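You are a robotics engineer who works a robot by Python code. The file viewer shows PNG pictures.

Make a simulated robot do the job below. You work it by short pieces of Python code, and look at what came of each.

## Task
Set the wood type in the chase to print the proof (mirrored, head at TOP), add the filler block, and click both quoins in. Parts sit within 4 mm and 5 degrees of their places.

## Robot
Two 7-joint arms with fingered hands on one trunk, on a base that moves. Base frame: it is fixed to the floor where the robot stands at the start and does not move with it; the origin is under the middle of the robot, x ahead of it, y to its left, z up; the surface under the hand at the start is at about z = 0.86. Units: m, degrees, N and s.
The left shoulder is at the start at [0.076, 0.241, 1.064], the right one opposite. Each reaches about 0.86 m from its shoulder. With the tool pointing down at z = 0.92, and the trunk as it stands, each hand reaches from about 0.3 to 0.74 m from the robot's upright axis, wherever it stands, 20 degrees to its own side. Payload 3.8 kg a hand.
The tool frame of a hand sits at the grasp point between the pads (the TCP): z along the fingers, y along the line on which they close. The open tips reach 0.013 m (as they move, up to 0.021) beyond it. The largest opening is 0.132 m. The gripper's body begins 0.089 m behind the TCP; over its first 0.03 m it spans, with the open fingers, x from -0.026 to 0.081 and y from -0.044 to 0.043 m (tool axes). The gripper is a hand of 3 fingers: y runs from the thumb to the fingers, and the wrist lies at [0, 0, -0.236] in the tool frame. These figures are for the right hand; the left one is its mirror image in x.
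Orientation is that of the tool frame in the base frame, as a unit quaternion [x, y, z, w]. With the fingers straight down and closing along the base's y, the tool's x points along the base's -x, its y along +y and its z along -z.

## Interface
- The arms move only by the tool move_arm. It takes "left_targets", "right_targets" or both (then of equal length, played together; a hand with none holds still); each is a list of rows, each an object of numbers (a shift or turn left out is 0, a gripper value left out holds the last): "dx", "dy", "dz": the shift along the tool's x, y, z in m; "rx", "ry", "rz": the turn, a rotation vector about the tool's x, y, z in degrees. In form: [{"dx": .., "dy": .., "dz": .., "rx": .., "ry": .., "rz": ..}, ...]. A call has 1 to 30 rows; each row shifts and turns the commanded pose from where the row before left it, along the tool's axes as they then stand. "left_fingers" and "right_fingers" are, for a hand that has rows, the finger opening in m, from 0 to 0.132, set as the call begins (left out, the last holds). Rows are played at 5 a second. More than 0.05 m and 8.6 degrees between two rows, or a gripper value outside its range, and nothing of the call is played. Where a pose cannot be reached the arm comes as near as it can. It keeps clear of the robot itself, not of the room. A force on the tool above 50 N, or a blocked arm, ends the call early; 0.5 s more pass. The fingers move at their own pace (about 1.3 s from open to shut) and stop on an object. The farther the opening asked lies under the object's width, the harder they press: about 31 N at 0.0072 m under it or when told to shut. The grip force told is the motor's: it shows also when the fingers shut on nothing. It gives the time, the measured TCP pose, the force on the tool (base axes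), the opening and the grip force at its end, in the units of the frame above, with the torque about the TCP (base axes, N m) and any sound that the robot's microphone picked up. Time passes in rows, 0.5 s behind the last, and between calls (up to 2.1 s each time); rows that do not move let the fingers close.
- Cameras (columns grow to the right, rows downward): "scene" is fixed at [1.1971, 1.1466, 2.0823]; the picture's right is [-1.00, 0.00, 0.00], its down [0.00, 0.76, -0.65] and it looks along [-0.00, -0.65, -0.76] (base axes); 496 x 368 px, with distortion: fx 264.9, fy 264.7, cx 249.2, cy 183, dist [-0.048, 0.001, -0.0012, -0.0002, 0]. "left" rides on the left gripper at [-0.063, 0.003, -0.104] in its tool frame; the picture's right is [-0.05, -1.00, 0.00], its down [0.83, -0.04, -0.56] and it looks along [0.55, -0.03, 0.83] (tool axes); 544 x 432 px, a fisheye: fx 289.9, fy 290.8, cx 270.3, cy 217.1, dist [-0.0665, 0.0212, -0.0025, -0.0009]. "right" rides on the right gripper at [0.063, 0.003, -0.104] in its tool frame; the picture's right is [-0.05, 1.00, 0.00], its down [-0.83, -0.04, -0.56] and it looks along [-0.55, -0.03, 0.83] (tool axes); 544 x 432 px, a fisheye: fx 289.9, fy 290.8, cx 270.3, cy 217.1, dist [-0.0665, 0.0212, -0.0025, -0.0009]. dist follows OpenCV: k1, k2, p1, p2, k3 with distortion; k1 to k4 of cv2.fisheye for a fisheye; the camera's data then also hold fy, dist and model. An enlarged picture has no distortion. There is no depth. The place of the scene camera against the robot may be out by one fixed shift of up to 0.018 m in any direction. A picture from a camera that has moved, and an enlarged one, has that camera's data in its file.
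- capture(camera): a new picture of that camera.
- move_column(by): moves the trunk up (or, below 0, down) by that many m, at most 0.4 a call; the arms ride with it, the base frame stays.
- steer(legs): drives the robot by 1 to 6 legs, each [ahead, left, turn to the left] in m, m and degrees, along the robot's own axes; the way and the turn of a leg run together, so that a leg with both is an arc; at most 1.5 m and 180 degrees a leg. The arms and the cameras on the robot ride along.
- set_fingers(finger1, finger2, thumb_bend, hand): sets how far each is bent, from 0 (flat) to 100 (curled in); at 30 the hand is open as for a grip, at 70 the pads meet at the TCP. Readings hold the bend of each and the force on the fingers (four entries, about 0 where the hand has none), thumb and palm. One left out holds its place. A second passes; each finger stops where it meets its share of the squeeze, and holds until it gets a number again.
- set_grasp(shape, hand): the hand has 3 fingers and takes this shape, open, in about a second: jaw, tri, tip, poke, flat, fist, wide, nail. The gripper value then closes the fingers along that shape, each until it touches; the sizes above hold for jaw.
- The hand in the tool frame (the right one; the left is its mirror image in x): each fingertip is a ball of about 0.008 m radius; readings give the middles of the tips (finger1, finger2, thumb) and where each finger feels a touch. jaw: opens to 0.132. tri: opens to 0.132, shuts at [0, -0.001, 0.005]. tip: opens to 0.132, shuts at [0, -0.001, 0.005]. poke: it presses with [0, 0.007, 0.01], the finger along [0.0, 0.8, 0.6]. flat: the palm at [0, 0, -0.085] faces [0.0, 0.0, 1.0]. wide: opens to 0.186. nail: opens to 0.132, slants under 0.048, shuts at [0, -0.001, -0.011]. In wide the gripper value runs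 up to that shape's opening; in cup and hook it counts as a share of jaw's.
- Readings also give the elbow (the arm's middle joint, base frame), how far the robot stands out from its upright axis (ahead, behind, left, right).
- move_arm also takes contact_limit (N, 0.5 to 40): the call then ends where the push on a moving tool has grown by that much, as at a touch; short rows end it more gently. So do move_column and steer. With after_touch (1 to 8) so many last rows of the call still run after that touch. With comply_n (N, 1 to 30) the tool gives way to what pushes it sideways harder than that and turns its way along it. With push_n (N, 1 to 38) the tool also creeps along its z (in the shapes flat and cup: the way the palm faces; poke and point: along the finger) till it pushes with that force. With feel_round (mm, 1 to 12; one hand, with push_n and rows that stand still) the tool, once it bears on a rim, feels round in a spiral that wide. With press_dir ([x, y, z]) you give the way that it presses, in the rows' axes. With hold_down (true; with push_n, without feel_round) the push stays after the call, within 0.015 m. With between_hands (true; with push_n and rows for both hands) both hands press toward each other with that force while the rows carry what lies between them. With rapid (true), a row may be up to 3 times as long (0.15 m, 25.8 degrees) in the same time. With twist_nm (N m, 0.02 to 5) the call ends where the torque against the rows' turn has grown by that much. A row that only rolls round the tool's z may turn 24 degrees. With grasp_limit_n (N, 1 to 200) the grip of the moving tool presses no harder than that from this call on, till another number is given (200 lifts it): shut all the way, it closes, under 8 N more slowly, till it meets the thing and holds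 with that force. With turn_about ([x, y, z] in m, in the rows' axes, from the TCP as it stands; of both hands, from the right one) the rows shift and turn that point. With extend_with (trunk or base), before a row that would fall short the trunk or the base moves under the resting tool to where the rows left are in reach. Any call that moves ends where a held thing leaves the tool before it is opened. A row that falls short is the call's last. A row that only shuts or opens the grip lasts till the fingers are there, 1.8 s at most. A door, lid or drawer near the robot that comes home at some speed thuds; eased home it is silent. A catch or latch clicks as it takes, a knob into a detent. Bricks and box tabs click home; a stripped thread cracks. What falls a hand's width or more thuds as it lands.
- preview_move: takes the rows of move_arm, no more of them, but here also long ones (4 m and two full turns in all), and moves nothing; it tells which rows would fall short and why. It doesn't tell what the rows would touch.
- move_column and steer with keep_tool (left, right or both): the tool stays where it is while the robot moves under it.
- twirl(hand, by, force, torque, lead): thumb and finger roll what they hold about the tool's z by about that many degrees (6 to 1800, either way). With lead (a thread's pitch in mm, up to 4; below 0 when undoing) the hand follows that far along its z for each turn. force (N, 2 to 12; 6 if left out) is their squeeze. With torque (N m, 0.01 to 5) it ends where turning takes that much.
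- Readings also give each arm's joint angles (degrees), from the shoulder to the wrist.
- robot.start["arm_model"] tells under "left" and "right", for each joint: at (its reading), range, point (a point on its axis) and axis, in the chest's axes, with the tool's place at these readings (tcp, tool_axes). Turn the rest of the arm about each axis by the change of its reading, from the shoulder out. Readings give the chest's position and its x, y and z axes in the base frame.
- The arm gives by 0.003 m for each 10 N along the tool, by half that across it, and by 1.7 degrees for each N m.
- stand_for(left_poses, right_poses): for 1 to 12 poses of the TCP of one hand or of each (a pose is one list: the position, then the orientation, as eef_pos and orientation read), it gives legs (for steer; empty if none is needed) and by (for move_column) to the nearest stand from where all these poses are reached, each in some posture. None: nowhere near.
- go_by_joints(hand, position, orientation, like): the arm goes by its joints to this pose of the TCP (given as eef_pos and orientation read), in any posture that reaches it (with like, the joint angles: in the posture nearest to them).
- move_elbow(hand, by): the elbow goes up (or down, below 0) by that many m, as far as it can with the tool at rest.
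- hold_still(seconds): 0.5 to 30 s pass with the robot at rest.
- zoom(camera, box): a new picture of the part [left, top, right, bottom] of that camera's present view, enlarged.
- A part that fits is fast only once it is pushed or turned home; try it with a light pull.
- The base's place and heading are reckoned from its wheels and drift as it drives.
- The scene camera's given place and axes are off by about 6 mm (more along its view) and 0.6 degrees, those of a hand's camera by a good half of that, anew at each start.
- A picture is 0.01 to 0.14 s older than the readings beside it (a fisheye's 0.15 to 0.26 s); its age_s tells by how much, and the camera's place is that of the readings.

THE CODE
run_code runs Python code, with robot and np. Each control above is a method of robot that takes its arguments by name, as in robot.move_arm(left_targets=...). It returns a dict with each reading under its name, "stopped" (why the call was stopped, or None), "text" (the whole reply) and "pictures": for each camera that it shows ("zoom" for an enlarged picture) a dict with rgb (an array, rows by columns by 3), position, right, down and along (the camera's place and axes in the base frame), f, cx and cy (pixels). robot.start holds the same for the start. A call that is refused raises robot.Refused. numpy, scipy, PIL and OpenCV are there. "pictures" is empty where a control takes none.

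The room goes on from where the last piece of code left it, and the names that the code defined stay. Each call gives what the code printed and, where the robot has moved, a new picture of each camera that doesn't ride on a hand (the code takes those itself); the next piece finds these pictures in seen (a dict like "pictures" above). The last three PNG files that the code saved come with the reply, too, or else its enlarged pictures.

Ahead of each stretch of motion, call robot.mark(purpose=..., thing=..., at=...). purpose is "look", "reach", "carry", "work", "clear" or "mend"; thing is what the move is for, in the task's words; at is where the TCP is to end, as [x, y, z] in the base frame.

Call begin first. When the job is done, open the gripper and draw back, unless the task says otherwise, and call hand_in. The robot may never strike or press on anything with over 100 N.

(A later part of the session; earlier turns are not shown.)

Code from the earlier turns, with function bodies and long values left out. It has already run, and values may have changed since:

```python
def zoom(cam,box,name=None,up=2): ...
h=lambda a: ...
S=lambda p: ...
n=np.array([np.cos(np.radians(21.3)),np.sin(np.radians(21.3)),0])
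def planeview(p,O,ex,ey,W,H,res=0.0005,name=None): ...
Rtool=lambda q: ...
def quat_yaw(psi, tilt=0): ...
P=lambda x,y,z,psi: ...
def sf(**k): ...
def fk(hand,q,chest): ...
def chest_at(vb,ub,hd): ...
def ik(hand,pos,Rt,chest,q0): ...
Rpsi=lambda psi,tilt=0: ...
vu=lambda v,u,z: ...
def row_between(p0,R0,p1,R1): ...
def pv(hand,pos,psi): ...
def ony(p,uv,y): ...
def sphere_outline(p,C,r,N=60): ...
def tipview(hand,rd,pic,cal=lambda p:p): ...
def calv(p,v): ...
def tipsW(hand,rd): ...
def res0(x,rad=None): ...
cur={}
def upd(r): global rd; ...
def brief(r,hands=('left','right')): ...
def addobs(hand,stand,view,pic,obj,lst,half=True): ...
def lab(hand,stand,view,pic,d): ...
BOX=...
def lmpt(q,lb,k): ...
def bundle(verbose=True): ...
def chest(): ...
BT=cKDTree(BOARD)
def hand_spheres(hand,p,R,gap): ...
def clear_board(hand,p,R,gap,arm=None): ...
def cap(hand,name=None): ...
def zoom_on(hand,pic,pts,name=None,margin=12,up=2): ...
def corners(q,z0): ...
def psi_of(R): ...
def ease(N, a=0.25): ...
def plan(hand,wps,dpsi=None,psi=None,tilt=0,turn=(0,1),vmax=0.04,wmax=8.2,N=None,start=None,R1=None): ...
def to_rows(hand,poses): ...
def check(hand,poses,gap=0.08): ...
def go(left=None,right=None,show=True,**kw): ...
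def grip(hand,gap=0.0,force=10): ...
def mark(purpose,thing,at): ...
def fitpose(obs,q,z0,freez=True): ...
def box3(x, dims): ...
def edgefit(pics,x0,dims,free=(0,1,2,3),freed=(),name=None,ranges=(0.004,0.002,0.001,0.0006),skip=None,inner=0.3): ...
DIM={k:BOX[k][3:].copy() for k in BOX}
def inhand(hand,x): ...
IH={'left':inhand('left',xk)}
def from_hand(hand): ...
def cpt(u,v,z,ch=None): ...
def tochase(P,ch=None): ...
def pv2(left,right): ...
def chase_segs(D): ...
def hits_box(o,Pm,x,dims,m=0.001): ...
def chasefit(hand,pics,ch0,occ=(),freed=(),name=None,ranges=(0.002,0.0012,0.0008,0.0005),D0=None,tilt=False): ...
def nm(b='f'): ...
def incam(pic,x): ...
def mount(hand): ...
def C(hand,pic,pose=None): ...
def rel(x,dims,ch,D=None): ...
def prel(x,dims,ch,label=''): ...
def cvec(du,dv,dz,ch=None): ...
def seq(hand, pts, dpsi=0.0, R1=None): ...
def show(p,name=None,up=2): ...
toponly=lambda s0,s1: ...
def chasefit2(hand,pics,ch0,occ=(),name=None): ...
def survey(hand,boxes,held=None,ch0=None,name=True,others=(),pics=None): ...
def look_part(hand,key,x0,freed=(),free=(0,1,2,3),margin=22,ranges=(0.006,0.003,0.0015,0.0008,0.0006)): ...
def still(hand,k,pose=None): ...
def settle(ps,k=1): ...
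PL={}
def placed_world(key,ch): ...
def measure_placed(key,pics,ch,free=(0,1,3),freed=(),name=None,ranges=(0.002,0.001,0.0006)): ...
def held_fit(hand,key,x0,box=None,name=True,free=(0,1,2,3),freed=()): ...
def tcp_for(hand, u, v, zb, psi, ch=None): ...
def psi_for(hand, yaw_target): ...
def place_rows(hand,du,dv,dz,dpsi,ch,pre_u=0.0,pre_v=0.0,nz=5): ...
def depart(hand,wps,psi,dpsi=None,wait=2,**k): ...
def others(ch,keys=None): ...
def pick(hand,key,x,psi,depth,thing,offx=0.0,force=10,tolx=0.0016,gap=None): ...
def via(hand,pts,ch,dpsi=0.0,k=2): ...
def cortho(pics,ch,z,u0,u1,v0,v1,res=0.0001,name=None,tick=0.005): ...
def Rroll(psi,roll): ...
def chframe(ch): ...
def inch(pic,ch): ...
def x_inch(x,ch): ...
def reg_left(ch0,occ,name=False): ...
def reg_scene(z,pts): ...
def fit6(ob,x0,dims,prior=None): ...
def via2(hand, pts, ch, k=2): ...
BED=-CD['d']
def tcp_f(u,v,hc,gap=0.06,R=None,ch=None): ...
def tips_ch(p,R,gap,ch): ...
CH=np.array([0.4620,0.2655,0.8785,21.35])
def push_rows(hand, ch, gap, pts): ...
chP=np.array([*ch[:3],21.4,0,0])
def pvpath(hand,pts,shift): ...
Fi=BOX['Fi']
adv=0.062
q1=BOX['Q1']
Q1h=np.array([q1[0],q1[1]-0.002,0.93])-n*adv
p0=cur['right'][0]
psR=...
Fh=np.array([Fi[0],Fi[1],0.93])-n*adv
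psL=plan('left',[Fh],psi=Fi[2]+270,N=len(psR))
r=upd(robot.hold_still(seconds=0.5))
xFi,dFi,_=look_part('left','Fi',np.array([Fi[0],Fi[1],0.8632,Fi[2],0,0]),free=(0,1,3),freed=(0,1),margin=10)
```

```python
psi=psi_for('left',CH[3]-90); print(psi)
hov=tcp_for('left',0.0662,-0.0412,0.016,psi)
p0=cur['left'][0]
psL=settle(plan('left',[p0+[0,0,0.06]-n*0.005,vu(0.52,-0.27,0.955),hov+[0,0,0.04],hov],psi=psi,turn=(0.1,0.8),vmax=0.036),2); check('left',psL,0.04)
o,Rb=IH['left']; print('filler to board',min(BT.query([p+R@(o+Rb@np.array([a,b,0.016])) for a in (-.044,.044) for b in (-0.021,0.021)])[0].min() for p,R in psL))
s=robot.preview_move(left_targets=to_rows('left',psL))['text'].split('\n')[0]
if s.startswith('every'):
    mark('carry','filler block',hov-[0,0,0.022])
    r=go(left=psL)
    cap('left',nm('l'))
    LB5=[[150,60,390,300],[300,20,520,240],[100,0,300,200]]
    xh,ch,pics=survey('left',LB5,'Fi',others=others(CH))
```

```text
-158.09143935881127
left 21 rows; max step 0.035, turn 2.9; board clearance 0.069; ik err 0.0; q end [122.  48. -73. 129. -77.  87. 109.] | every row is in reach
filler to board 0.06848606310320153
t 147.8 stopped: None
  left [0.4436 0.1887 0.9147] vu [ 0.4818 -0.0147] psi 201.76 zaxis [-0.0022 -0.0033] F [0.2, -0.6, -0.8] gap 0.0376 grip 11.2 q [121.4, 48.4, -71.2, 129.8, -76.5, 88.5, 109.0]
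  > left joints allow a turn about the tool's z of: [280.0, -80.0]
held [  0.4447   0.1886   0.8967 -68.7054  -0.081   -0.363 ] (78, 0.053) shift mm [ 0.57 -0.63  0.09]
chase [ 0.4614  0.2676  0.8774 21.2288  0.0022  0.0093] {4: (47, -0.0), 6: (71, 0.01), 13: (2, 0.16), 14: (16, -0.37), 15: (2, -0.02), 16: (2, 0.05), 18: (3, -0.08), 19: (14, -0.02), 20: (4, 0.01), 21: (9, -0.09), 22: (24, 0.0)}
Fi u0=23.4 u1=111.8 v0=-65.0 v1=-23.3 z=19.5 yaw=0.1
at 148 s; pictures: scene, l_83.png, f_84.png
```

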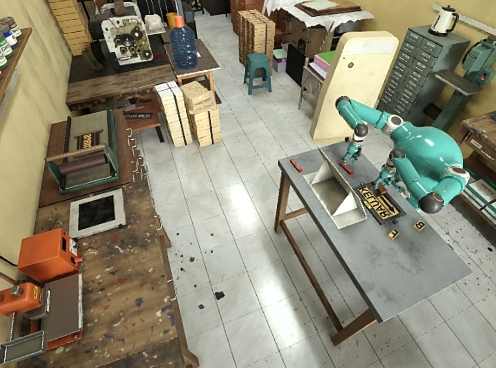

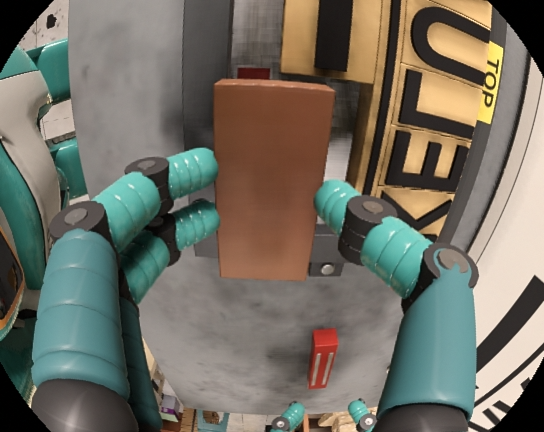

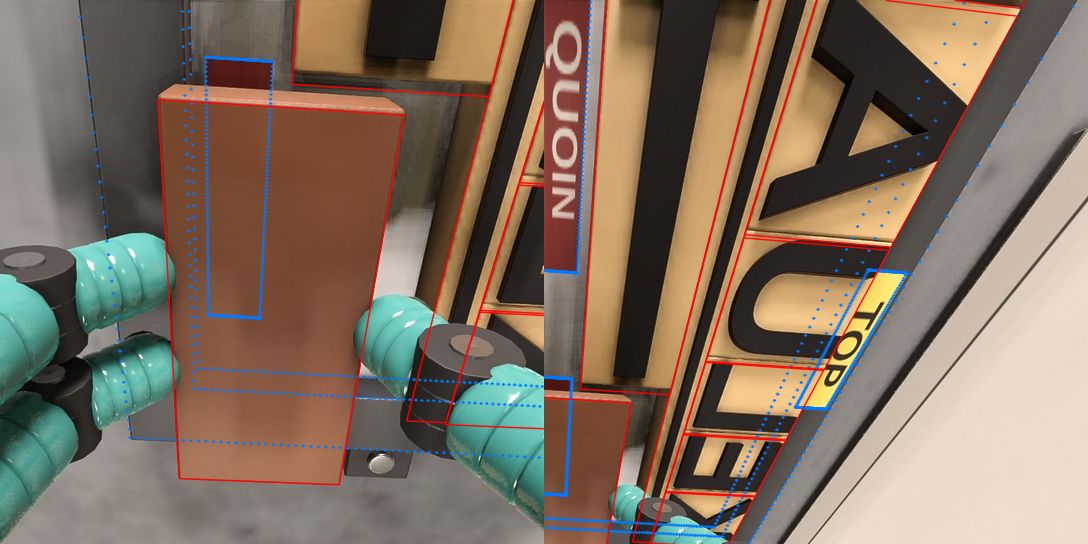

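```python
ps=via2('left',[(-0.4,1.2,-2),(-0.9,2.5,-6),(-1.2,3.2,-10.5),(-1.6,3.3,-14.3),(-2.3,3.3,-16.3),(-3.0,3.3,-16.4),(-3.4,3.3,-16.4)],ch)
r=go(left=ps,contact_limit=2.5); print(r['left_finger forces'])
xh,ch,pics=survey('left',LB5,'Fi',ch0=ch,others=others(ch),name=False)
zoom('left',[200,30,350,130],nm())
prx=cap('right'); zr=C('right',zoom_on('right',prx,[cpt(0.13,-0.08,0),cpt(0.13,0.0,0),cpt(0.07,-0.07,0.03),cpt(0.07,0.0,0.03)],nm(),margin=3))
```

```text
t 150.0 stopped: stopped in row 9 (left hand): the force on the tool changed by as much as was asked; the commanded pose now lies on the row's line, as far along as the tool got
  left [0.4457 0.1908 0.8964] vu [ 0.4846 -0.0159] psi 201.76 zaxis [-0.0022 -0.0033] F [0.5, -1.3, -0.2] gap 0.0376 grip 11.2 q [119.2, 48.5, -72.8, 130.2, -79.7, 87.5, 108.6]
  > left joints allow a turn about the tool's z of: [280.0, -60.0]
  > stopped in row 9 (left hand): the force on the tool changed by as much as was asked; the commanded pose now lies on the row's line, as far along as the tool got
[5.5, 5.5, 0.0, 0.0, 10.8, 0.0]
held [  0.4469   0.1906   0.8784 -68.8133  -0.081   -0.363 ] (78, 0.062) shift mm [ 0.59 -0.8  -0.02]
chase [ 0.4608  0.2657  0.8775 21.2947  0.0001  0.0064] {4: (45, -0.02), 5: (1, -0.76), 6: (57, 0.01), 8: (26, 0.18), 13: (1, 0.07), 14: (16, -0.41), 15: (1, 0.11), 19: (12, -0.05), 20: (3, -0.04), 21: (7, -0.11), 22: (20, 0.04)}
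Fi u0=20.8 u1=109.2 v0=-61.2 v1=-19.5 z=1.1 yaw=-0.1
at 150 s; pictures: scene, f_85.png, f_86.png
```

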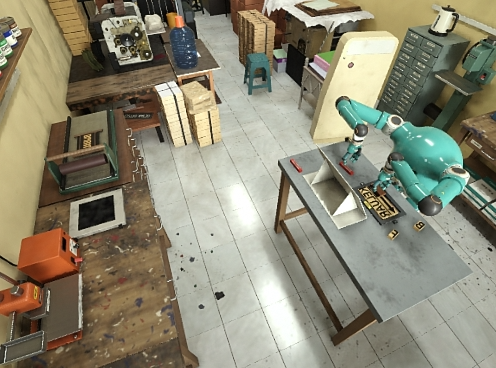

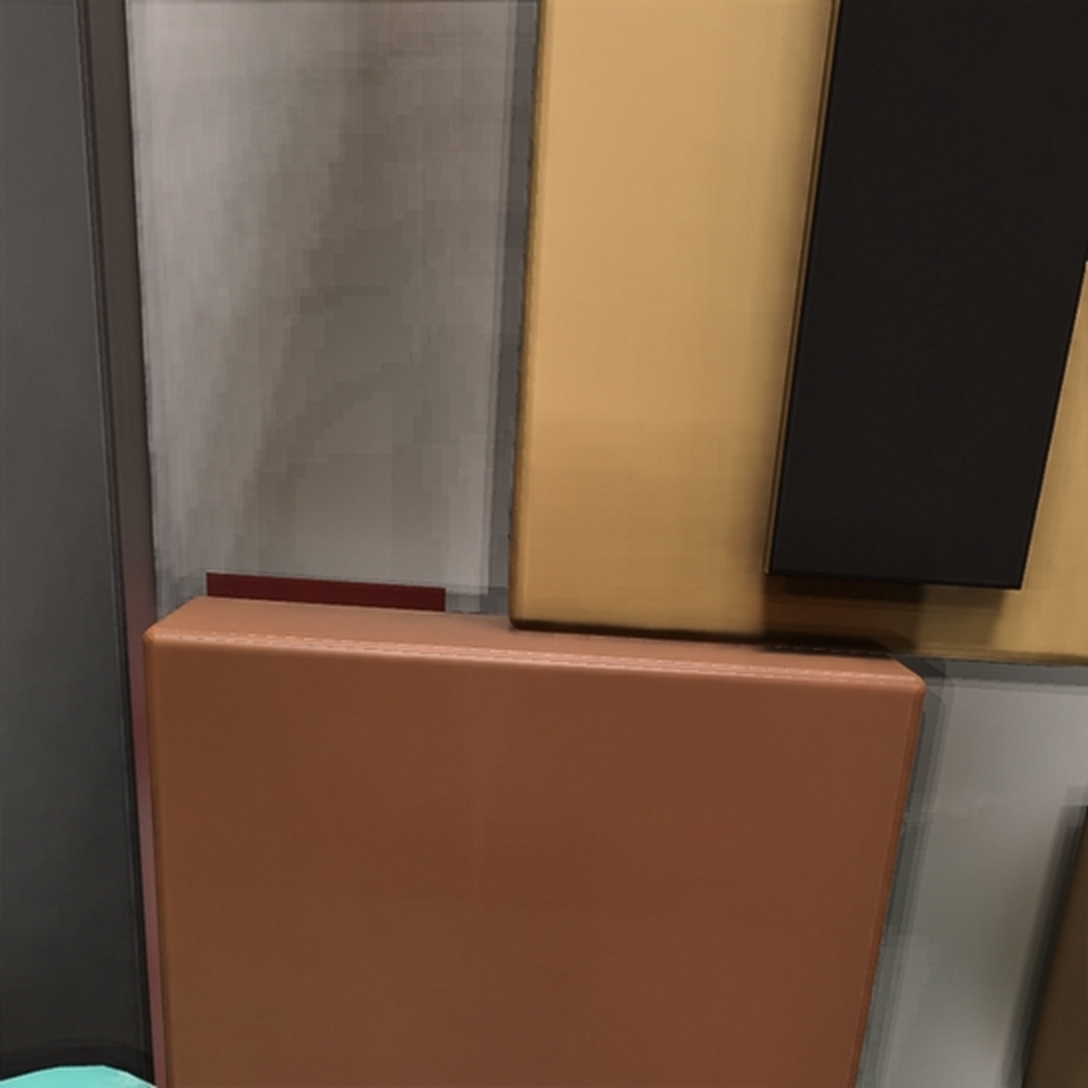

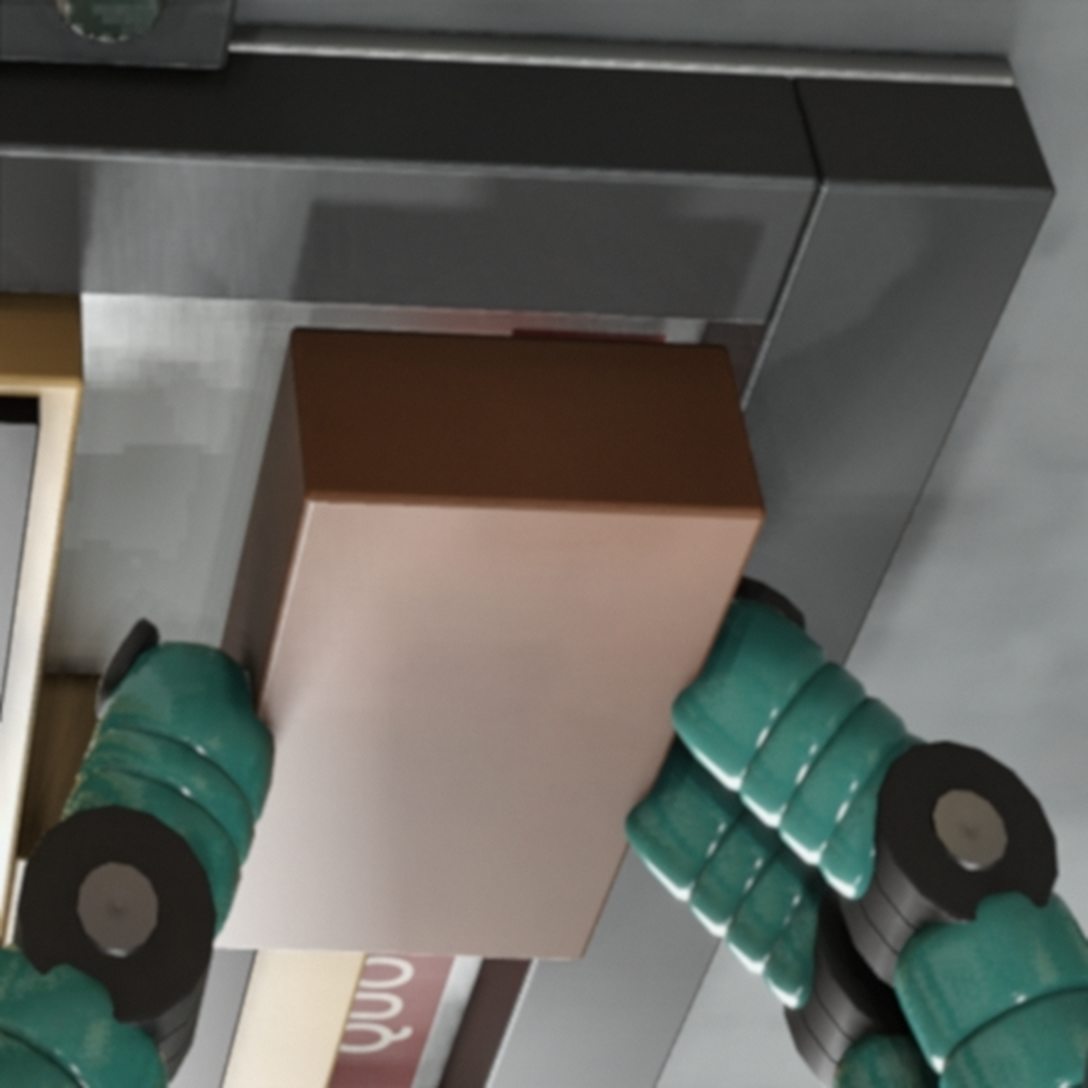

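```python
ps=via2('left',[(0.1,0,-1.2),(0.15,-0.2,-2.6),(0.2,-0.5,-4.2),(0.3,-0.9,-6.0),(0.4,-1.2,-7.5)],ch)
r=go(left=ps,contact_limit=3); print(r['left_finger forces'],r.get('left_touch'))
xh,ch,pics=survey('left',LB5,'Fi',ch0=ch,others=others(ch),name=False)
zr=C('right',zoom_on('right',prx,[cpt(0.13,-0.08,0),cpt(0.13,0.0,0),cpt(0.07,-0.07,0.03),cpt(0.07,0.0,0.03)],nm(),margin=3))
```

```text
t 151.9 stopped: stopped in row 7 (left hand): the force on the tool changed by as much as was asked; the commanded pose now lies on the row's line, as far along as the tool got
  left [0.446  0.1919 0.8881] vu [ 0.4852 -0.0168] psi 201.76 zaxis [-0.005  -0.0038] F [0.7, 0.6, -0.1] gap 0.0377 grip 11.3 q [118.6, 48.0, -73.4, 130.4, -80.8, 87.2, 109.0]
  > left joints allow a turn about the tool's z of: [280.0, -60.0]
  > stopped in row 7 (left hand): the force on the tool changed by as much as was asked; the commanded pose now lies on the row's line, as far along as the tool got
[7.0, 5.2, 0.0, 0.0, 11.7, 0.0] [[-0.0116, 0.0211, 0.0065], [0.0124, 0.0209, 0.0049], [0.0002, -0.021, 0.0042]]
held [  0.4471   0.192    0.8701 -68.9024  -0.2404  -0.3339] (78, 0.021) shift mm [ 0.6  -0.46 -0.11]
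chase [ 0.4619  0.268   0.8761 21.3918  0.0004 -0.0007] {4: (44, 0.0), 5: (22, -0.06), 6: (52, 0.01), 8: (24, 0.06), 13: (1, 0.17), 14: (16, -0.42), 15: (1, -0.05), 19: (12, -0.32), 20: (2, -0.18), 21: (7, -0.07), 22: (17, 0.23)}
Fi u0=21.1 u1=109.7 v0=-62.5 v1=-20.5 z=-6.1 yaw=-0.3
at 152 s; pictures: scene, f_87.png
```

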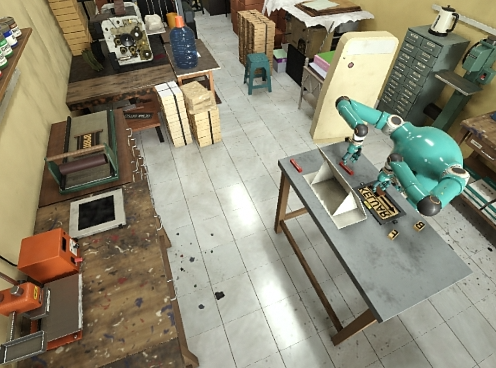

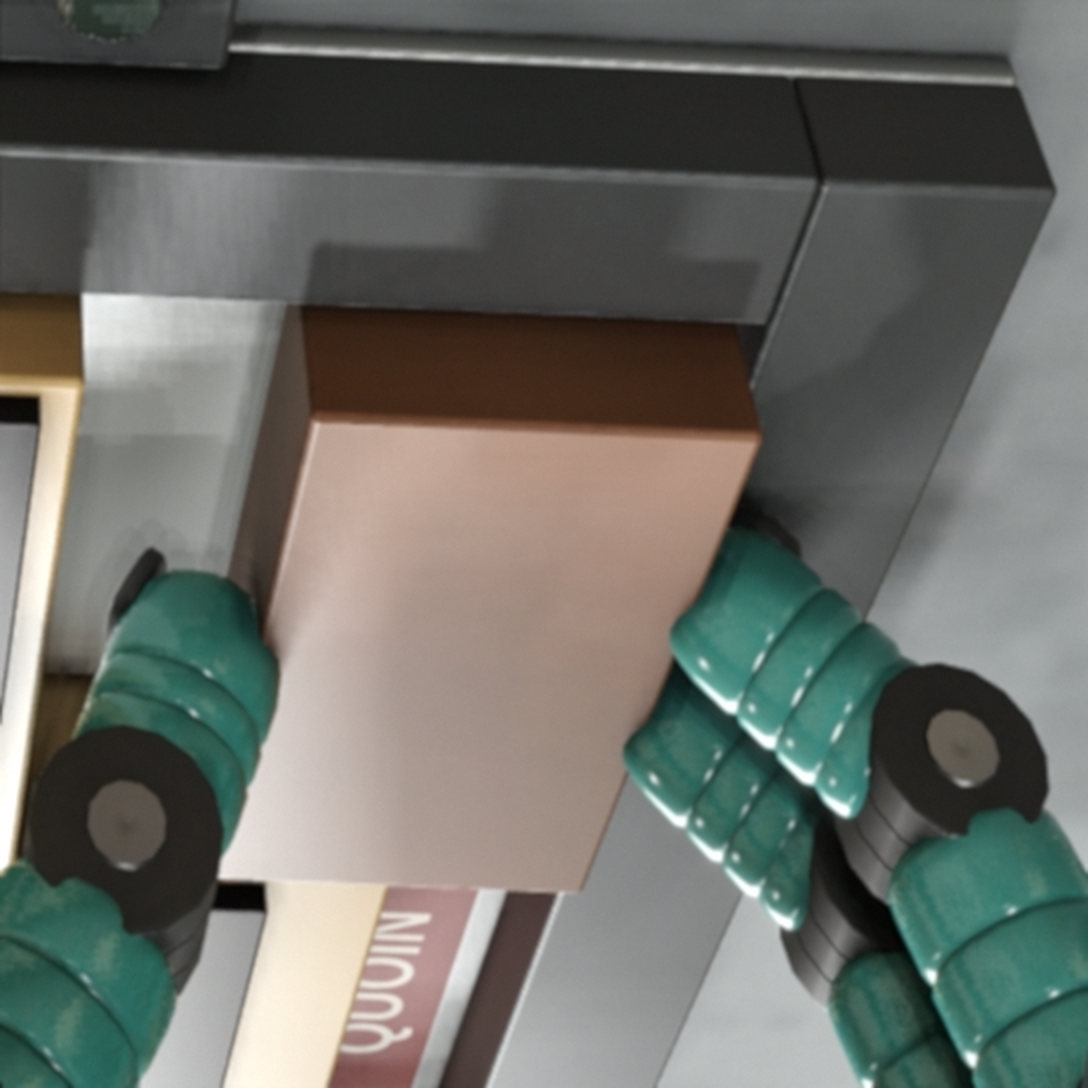

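```python
chP=np.array([*ch[:3],21.35,0,0])
f0=(tochase(cur['left'][0]+cur['left'][1]@np.array([0,0.031,0.005]),chP)-[0,0,BED])*1000; print(f0)
u0,v0,h0=f0
pts=[(u0,v0-0.5,h0,0),(u0,v0-1,h0,0),(u0,v0-1,h0+0.8,4),(u0,v0-1,h0+1.5,9),(u0,v0,h0+1.8,13),(u0,v0+3,h0+1.8,15),(u0,-65,h0+1.6,15),(u0,-60.5,19,15),(u0,-56.5,17.8,15),(u0,-53.3,16.8,15),(u0,-51,16.3,15),(u0,-49.3,16.3,15),(u0,-48,16.3,15),(u0,-47,16.3,15)]
ps=push_rows('left',chP,0.046,pts); check('left',ps,0.046)
print([tips_ch(p,R,0.046,chP)[1].tolist() for p,R in ps])
s=robot.preview_move(left_targets=to_rows('left',ps))['text'].split('\n')[0]
if s.startswith('every'):
    mark('work','filler block',ps[-1][0])
    r=go(left=settle(ps,2),left_fingers=0.046,contact_limit=4); print(r['left_finger forces'],r.get('left_touch'))
    cap('left',nm('l'))
    zr=C('right',zoom_on('right',prx,[cpt(0.13,-0.08,0),cpt(0.13,0.01,0),cpt(0.02,-0.07,0.03),cpt(0.02,0.01,0.03)],nm(),margin=3))
```

```text
[ 65.3179 -73.5788  18.4763]
left 14 rows; max step 0.006, turn 5.0; board clearance 0.101; ik err 0.0; q end [123.  46. -77. 136. -94.  90. 118.] | every row is in reach
[[64.9, -12.1, 11.5], [64.9, -12.6, 11.5], [64.9, -12.8, 16.6], [64.9, -13.5, 22.7], [64.9, -13.4, 27.2], [64.9, -11.0, 29.3], [64.9, -5.4, 29.1], [64.9, -0.9, 28.0], [64.9, 3.1, 26.8], [64.9, 6.3, 25.8], [64.9, 8.6, 25.3], [64.9, 10.3, 25.3], [64.9, 11.6, 25.3], [64.9, 12.6, 25.3]]
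t 154.4 stopped: stopped in row 10 (left hand): the force on the tool changed by as much as was asked; the commanded pose now lies on the row's line, as far along as the tool got
  left [0.4571 0.1956 0.8985] vu [ 0.4969 -0.0162] psi 201.87 zaxis [0.2384 0.0975] F [1.0, -0.9, -0.4] gap 0.0455 grip 0.0 q [123.4, 45.4, -75.6, 138.0, -92.3, 91.0, 120.4]
  > left joints allow a turn about the tool's z of: [290.0, -50.0]
  > stopped in row 10 (left hand): the force on the tool changed by as much as was asked; the commanded pose now lies on the row's line, as far along as the tool got
[0.0, 0.0, 0.0, 0.1, 0.1, 0.0] None
at 154 s; pictures: scene, l_88.png, f_89.png
```

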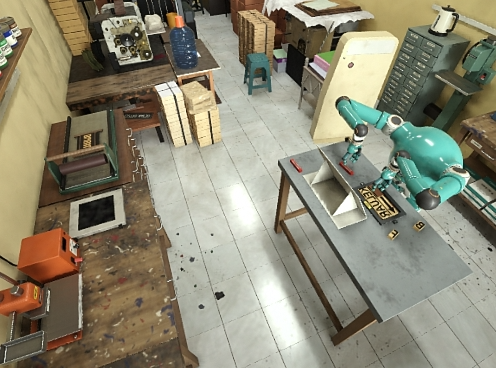

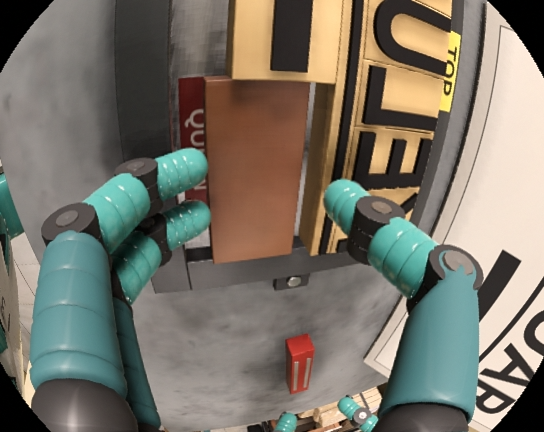

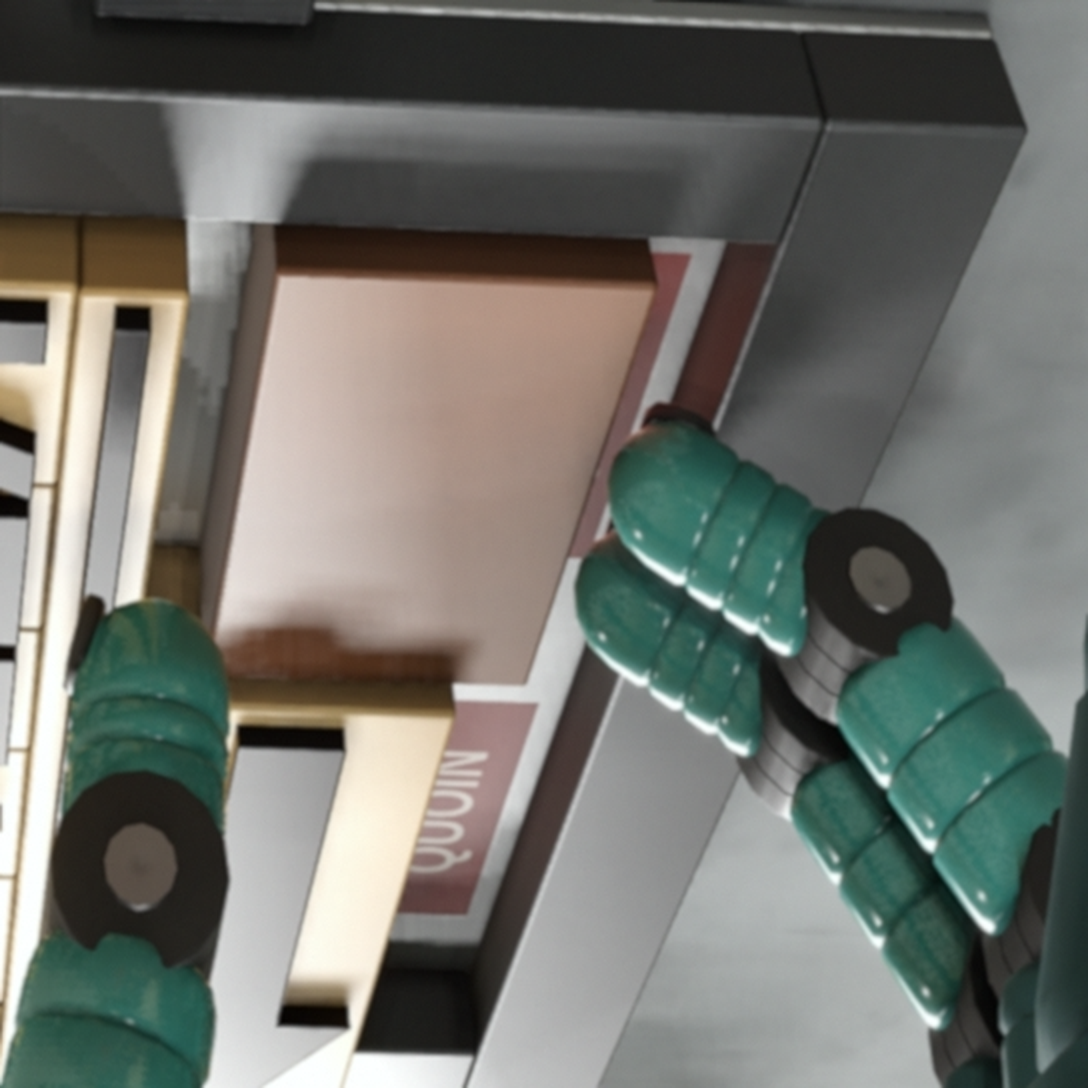

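```python
PL['Fi']=np.array([0.0652,-0.031,90.])
pL=[C('left',zoom('left',b)) for b in ([130,60,370,300],[300,20,520,240],[100,0,300,200])]
ch4,per=chasefit2('left',pL,ch,occ=others(ch)); print(ch4,per)
measure_placed('Fi',pL[:1],ch4,ranges=(0.004,0.002,0.001))
chP=np.array([*ch4[:3],21.35,0,0])
f0=(tochase(cur['left'][0]+cur['left'][1]@np.array([0,0.031,0.005]),chP)-[0,0,BED])*1000; print(f0)
```

```text
[ 0.4614  0.267   0.8773 21.3542  0.0025  0.0058] {4: (32, 0.03), 5: (18, -0.4), 6: (70, 0.03), 13: (2, 0.25), 14: (16, -0.3), 15: (2, -0.22), 16: (18, -0.04), 19: (6, -0.06), 20: (1, -0.13), 21: (5, -0.02), 22: (2, 0.03)}
Fi(65, 0.029) u0=20.4 u1=108.9 v0=-51.0 v1=-9.3 z=-11.3 yaw=0.1
[ 65.1875 -58.6273  19.7114]
at 154 s; pictures: 420_zoom.png, 421_zoom.png, 422_zoom.png
```

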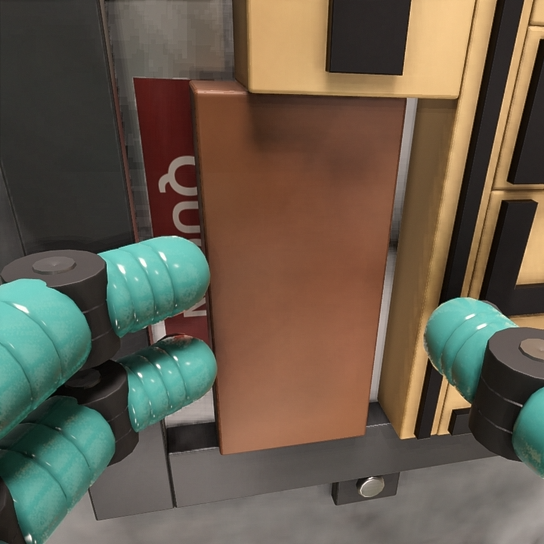

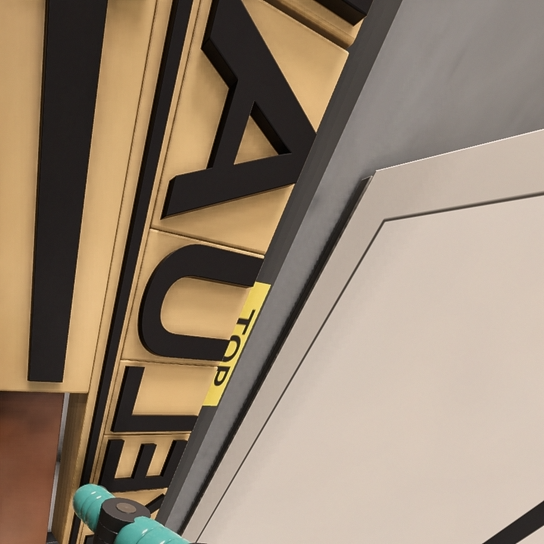

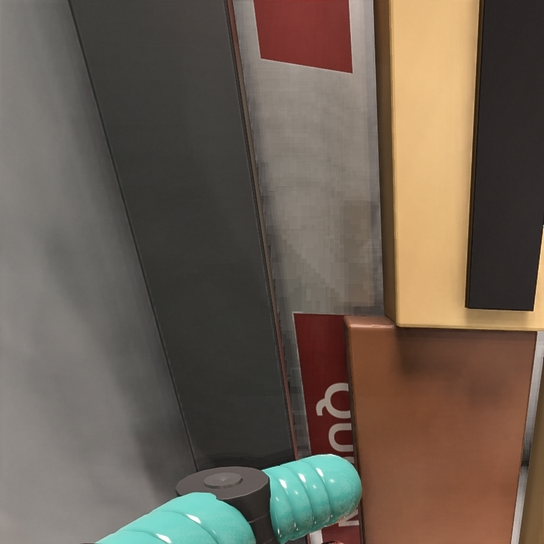

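```python
u0=f0[0]
pts=[(u0,-59.0,18.4,15)]+[(u0,v,18.3,15) for v in (-57,-54.5,-52.2,-50.4,-49,-47.9,-47.0)]
ps=push_rows('left',chP,0.046,pts)
r=go(left=settle(ps,2),contact_limit=4); print(r['left_finger forces'],r.get('left_touch'))
PL['Fi']=np.array([0.0648,-0.021,90.])
pL=[C('left',zoom('left',b)) for b in ([130,60,370,300],[300,20,520,240],[100,0,300,200])]
ch4,per=chasefit2('left',pL,ch4,occ=others(ch4)); print(ch4)
measure_placed('Fi',pL[:1],ch4,ranges=(0.002,0.001))
zr=C('right',zoom_on('right',prx,[cpt(0.13,-0.08,0),cpt(0.13,0.01,0),cpt(0.02,-0.07,0.03),cpt(0.02,0.01,0.03)],nm(),margin=3))
xQ1,dQ1,_=look_part('right','Q1',np.array([q1[0],q1[1]-0.002,0.8645,q1[2],0,0]),free=(0,1,3),freed=(0,1),margin=10)
```

```text
t 156.6 stopped: None
  left [0.4672 0.1997 0.8974] vu [ 0.5078 -0.0163] psi 201.87 zaxis [0.2384 0.0975] F [-0.8, -0.2, 0.6] gap 0.0457 grip 0.1 q [122.7, 46.1, -75.9, 136.5, -93.0, 90.8, 118.0]
  > left joints allow a turn about the tool's z of: [290.0, -50.0]
[0.3, 0.4, 0.1, 0.0, 0.1, 0.0] [None, [0.0121, 0.0253, 0.0096], None]
[ 0.4616  0.2672  0.8776 21.3704  0.0026  0.0046]
Fi(58, 0.046) u0=20.6 u1=109.0 v0=-41.9 v1=-0.1 z=-11.3 yaw=0.2
Q1 [  0.5844   0.0101   0.8645 117.8124   0.       0.    ] [0.108  0.0212 0.0181] (108, 0.032)
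at 157 s; pictures: scene, f_90.png, f_91.png
```

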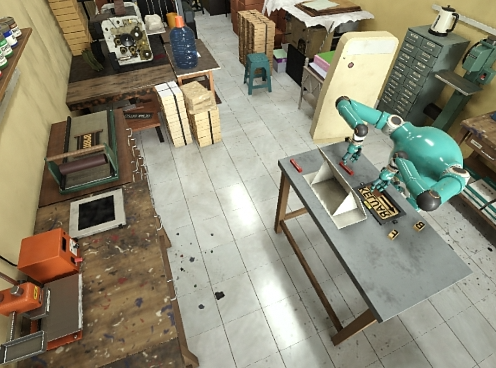

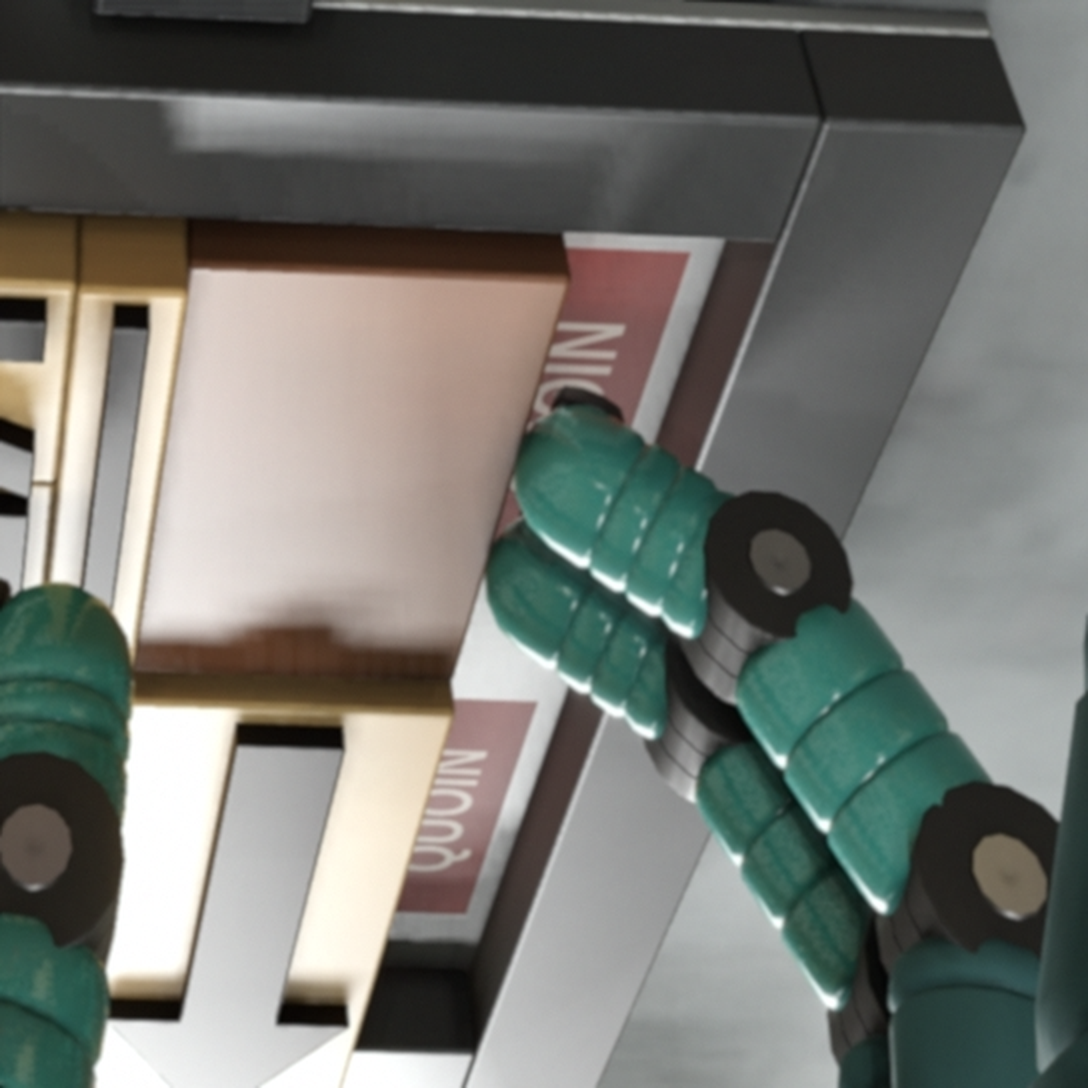

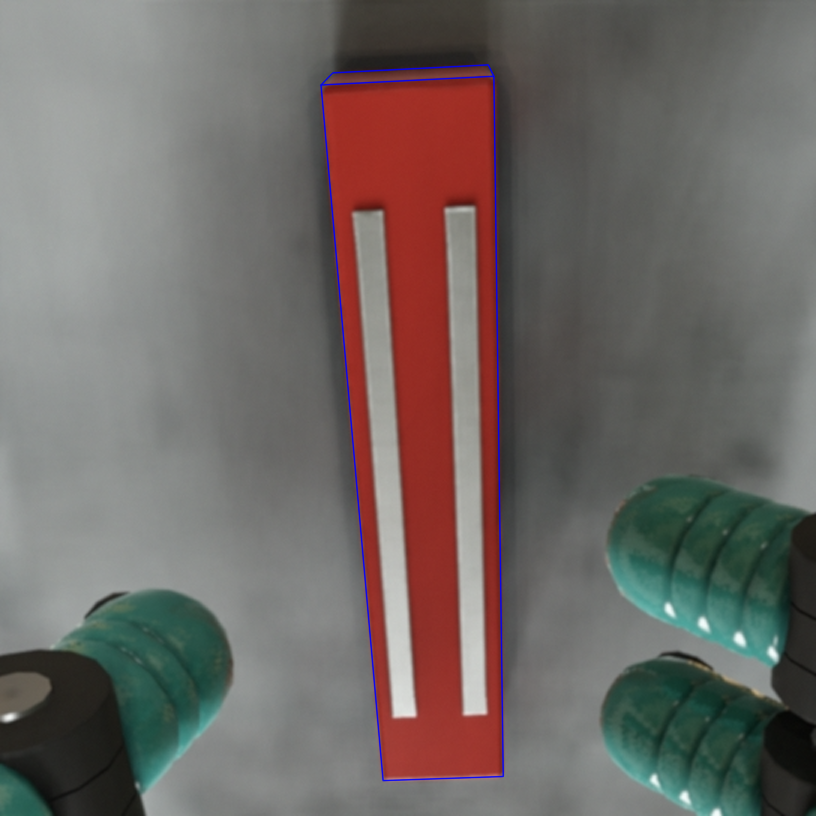

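```python
DIM['Q1']=np.array([0.1083,0.0212,0.0181]); DIM['Q2']=DIM['Q1'].copy()
p0=cur['left'][0]; park=vu(0.52,-0.37,0.965)
psL=plan('left',[p0-n*0.005+[0,0,0.004],p0-n*0.005+[0,0,0.065],park],psi=201.3,turn=(0.15,0.7),vmax=0.04)
psiQ=xQ1[3]+90; tg_=xQ1[:3]-Rpsi(psiQ)@np.array([0,0,0.0198])
psR=still('right',len(psL)-6)+plan('right',[tg_+[0,0,0.02]],psi=psiQ,N=6)
s=pv2(psL,psR); print(s,len(psL),len(psR))
if s.startswith('every'):
    mark('reach','first quoin',tg_)
    r=go(left=psL,right=psR,right_fingers=0.038)
    def pick2(hand,key,x,psi,depth,thing,force=10,tolz=0.0009):
        tgt=x[:3]-Rpsi(psi)@np.array([0,0,depth])
        ps=settle(plan(hand,[tgt],psi=psi,vmax=0.0055),2)
        r=go(**{hand:ps},contact_limit=4)
        if r['stopped']: return None
        x2,_=held_fit(hand,key,x,name=False); o=IH[hand][0]
        if abs(o[0])>0.004 or abs(o[2]-depth)>tolz: print('height off, no grip yet'); return x2
        grip(hand,0.0,force); x3,_=held_fit(hand,key,x2); return x3
    xQ=pick2('right','Q1',xQ1,psiQ,0.0198,'first quoin')
```

```text
every row is in reach 13 13
t 159.7 stopped: None
  left [0.351  0.5337 0.9627] vu [ 0.5209 -0.3697] psi 201.19 zaxis [ 0.0061 -0.0017] F [0.9, 0.3, 1.0] gap 0.0454 grip 0.1 q [104.4, 117.2, -64.8, 125.9, -67.4, 90.8, 35.9]
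  right [0.5858 0.0096 0.9053] vu [0.5493 0.2038] psi 207.99 zaxis [ 0.0007 -0.0027] F [0.5, 0.2, 0.3] gap 0.0377 grip 0.0 q [106.0, 77.7, -63.6, 130.9, 101.6, -91.6, -107.8]
  > left joints allow a turn about the tool's z of: [200.0, -130.0]
  > right joints allow a turn about the tool's z of: [280.0, -60.0]
t 161.6 stopped: None
  right [0.5847 0.0106 0.8847] vu [0.5486 0.2025] psi 207.48 zaxis [-0.0007  0.0027] F [0.5, 0.6, 0.1] gap 0.0377 grip 0.0 q [103.4, 77.2, -64.7, 131.7, 98.4, -89.7, -107.1]
  > right joints allow a turn about the tool's z of: [280.0, -60.0]
Q1 [  0.5852   0.0103   0.8646 117.6016   0.       0.    ] [0.1083 0.0212 0.0181] (108, 0.05) in tool [ 0.0005 -0.0003  0.0201] yaw 179.88
t 162.9 stopped: None
  right [0.5846 0.0105 0.885 ] vu [0.5485 0.2026] psi 207.48 zaxis [-0.0007  0.0027] F [-0.8, -0.6, -0.3] gap 0.0167 grip 9.9 q [103.4, 77.2, -64.6, 131.7, 98.4, -89.7, -107.1]
  > right joints allow a turn about the tool's z of: [280.0, -60.0]
  tips [[0.0122, 0.0173, 0.0044], [-0.0117, 0.0171, 0.0061], [-0.0005, -0.0189, 0.0053]] ff [1.1, 1.5, 0.0, 0.0, 2.4, 0.1] T [0.01, 0.03, -0.03]
Q1 [  0.5855   0.0105   0.8643 117.6113   0.       0.    ] [0.1083 0.0212 0.0181] (94, 0.07) in tool [ 0.0005 -0.0008  0.0207] yaw 179.87
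at 163 s; pictures: scene, f_92.png
```

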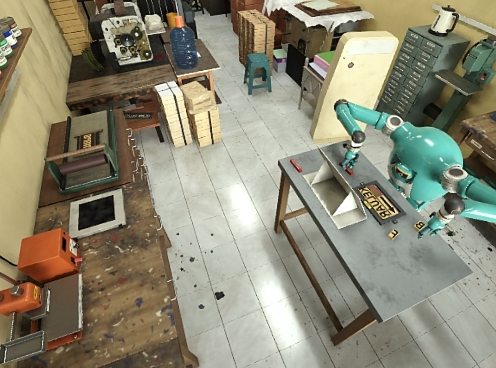

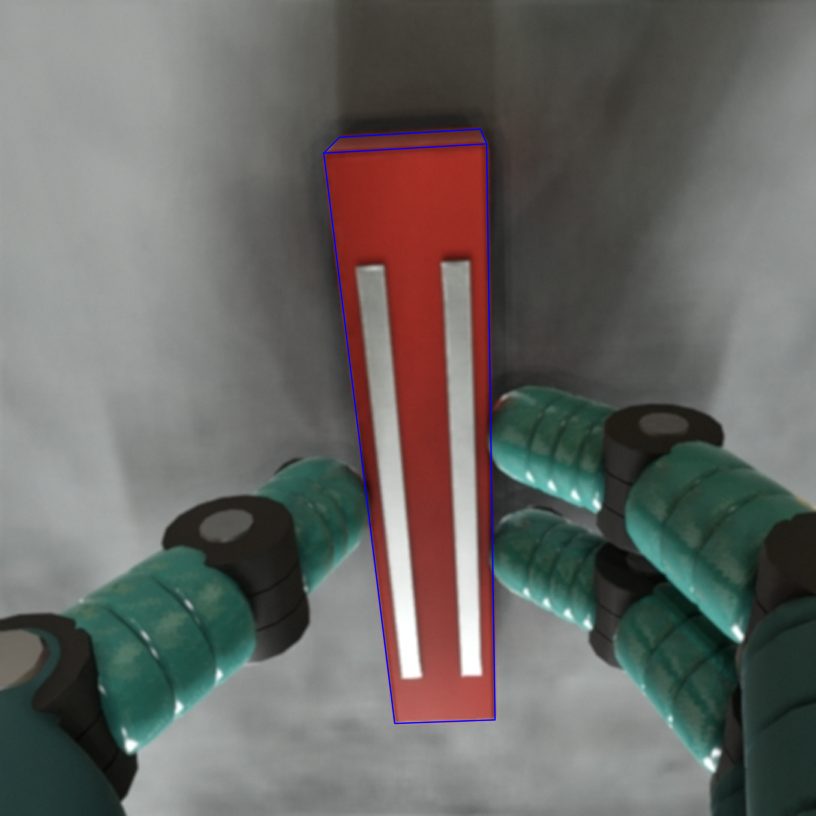

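```python
r=upd(robot.hold_still(seconds=0.5)); brief(r,['right']); print(r['right_finger forces'],r['right_fingertips'],r.get('right_touch'))
xQ,_=held_fit('right','Q1',xQ,free=(0,1,2,3))
plx=cap('left',nm('l'))
```

```text
t 163.4 stopped: None
  right [0.5848 0.0106 0.8848] vu [0.5487 0.2026] psi 207.48 zaxis [-0.0007  0.0027] F [-0.1, -0.5, 1.2] gap 0.0162 grip 10.3 q [103.4, 77.2, -64.7, 131.7, 98.4, -89.7, -107.1]
[5.9, 4.5, 0.1, 0.0, 10.5, 0.1] [[0.0123, 0.0157, 0.0063], [-0.0122, 0.0172, 0.0047], [-0.0004, -0.0168, 0.0038]] [[0.0109, 0.0116, 0.0058], [-0.0114, 0.01, 0.0053], [-0.0005, -0.0111, 0.004]]
Q1 [  0.5856   0.0105   0.8645 117.7604   0.       0.    ] [0.1083 0.0212 0.0181] (90, 0.065) in tool [ 0.0005 -0.0007  0.0203] yaw 179.72
at 163 s; pictures: scene, f_93.png, l_94.png
```

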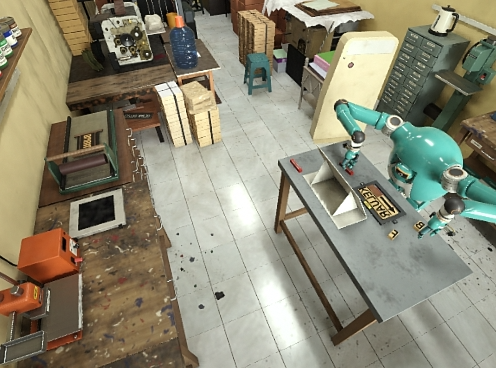

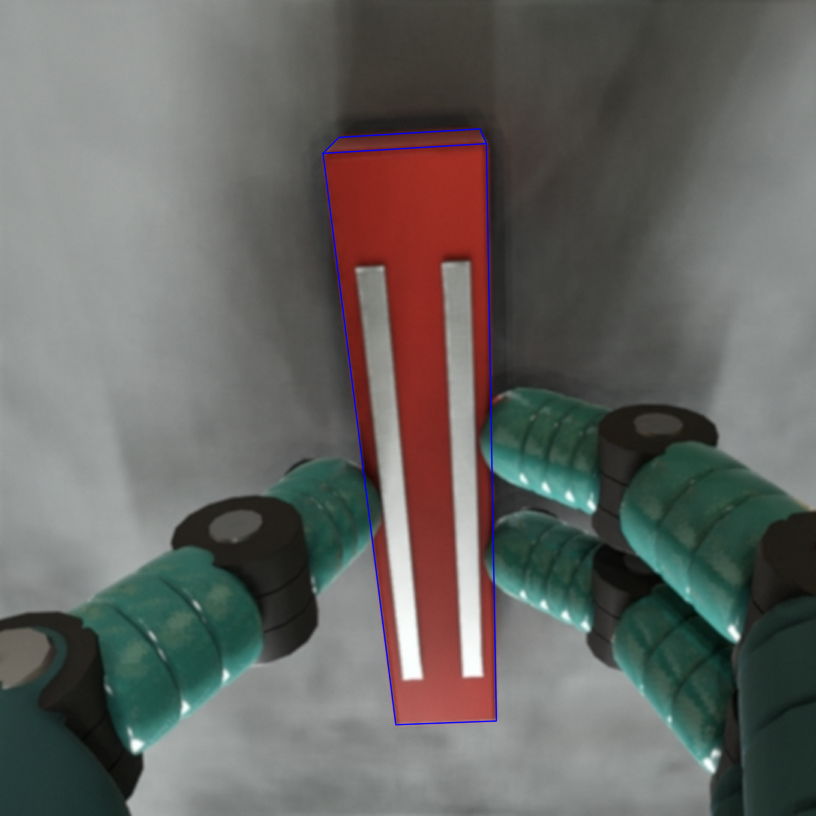

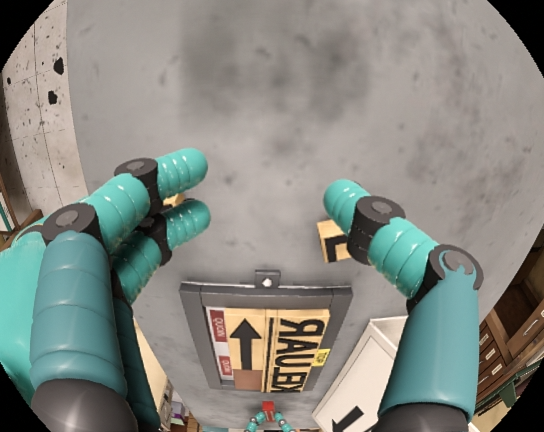

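```python
CH=np.array([0.4618,0.2658,0.8783,21.35]); PL['Fi']=np.array([0.0648,-0.0209,90.])
psi=psi_for('right',CH[3]+90); print(psi)
Rr=Rroll(psi,-3.0)
hov=cpt(-0.0525,-0.054,0.017)-Rr@IH['right'][0]
p0=cur['right'][0]
psR=settle(plan('right',[p0+[0,0,0.06],vu(0.485,0.05,0.95),hov+[0,0,0.035],hov],psi=psi,R1=Rr,turn=(0.1,0.9),vmax=0.034),2); check('right',psR,0.02)
s=robot.preview_move(right_targets=to_rows('right',psR))['text'].split('\n')[0]
if s.startswith('every'):
    mark('carry','first quoin',hov-[0,0,0.016])
    r=go(right=psR); print(r['right_finger forces'])
    cap('right',nm('r'))
    RB6=[[150,60,390,320],[40,40,260,260],[260,0,460,200]]
    xh,ch,pics=survey('right',RB6,'Q1',others=others(CH))
    zl=C('left',zoom_on('left',plx,[cpt(-0.13,-0.09,0),cpt(-0.13,-0.02,0),cpt(-0.05,-0.08,0.045),cpt(-0.05,-0.02,0.045)],nm(),margin=3))
```

```text
201.07256198139402
right 17 rows; max step 0.033, turn 0.7; board clearance 0.075; ik err 0.0; q end [131.  14. -74.  96. 103. -91. -70.] | every row is in reach
t 167.0 stopped: None
  right [0.3914 0.2964 0.915 ] vu [ 0.4723 -0.134 ] psi 201.45 zaxis [ 0.0255 -0.0513] F [0.3, -0.1, -0.7] gap 0.0163 grip 10.3 q [130.3, 14.1, -73.9, 95.5, 102.2, -91.8, -70.2]
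  > right joints allow a turn about the tool's z of: [270.0, -100.0]
[5.6, 4.7, 0.2, 0.0, 9.9, 0.0]
held [  0.3923   0.296    0.8947 111.8258  -0.2331   3.4296] (62, 0.061) shift mm [-0.44  0.9   0.11]
chase [ 0.4619  0.2662  0.8789 21.4093  0.0029  0.0101] {4: (63, -0.01), 6: (62, 0.0), 7: (3, 0.3), 13: (3, 0.03), 14: (16, -0.41), 15: (3, 0.03), 16: (17, 0.06), 18: (12, 0.04), 19: (5, -0.01)}
Q1 u0=-107.4 u1=0.9 v0=-64.9 v1=-42.9 z=16.6 yaw=0.4
at 167 s; pictures: scene, r_95.png, f_96.png, f_97.png
```

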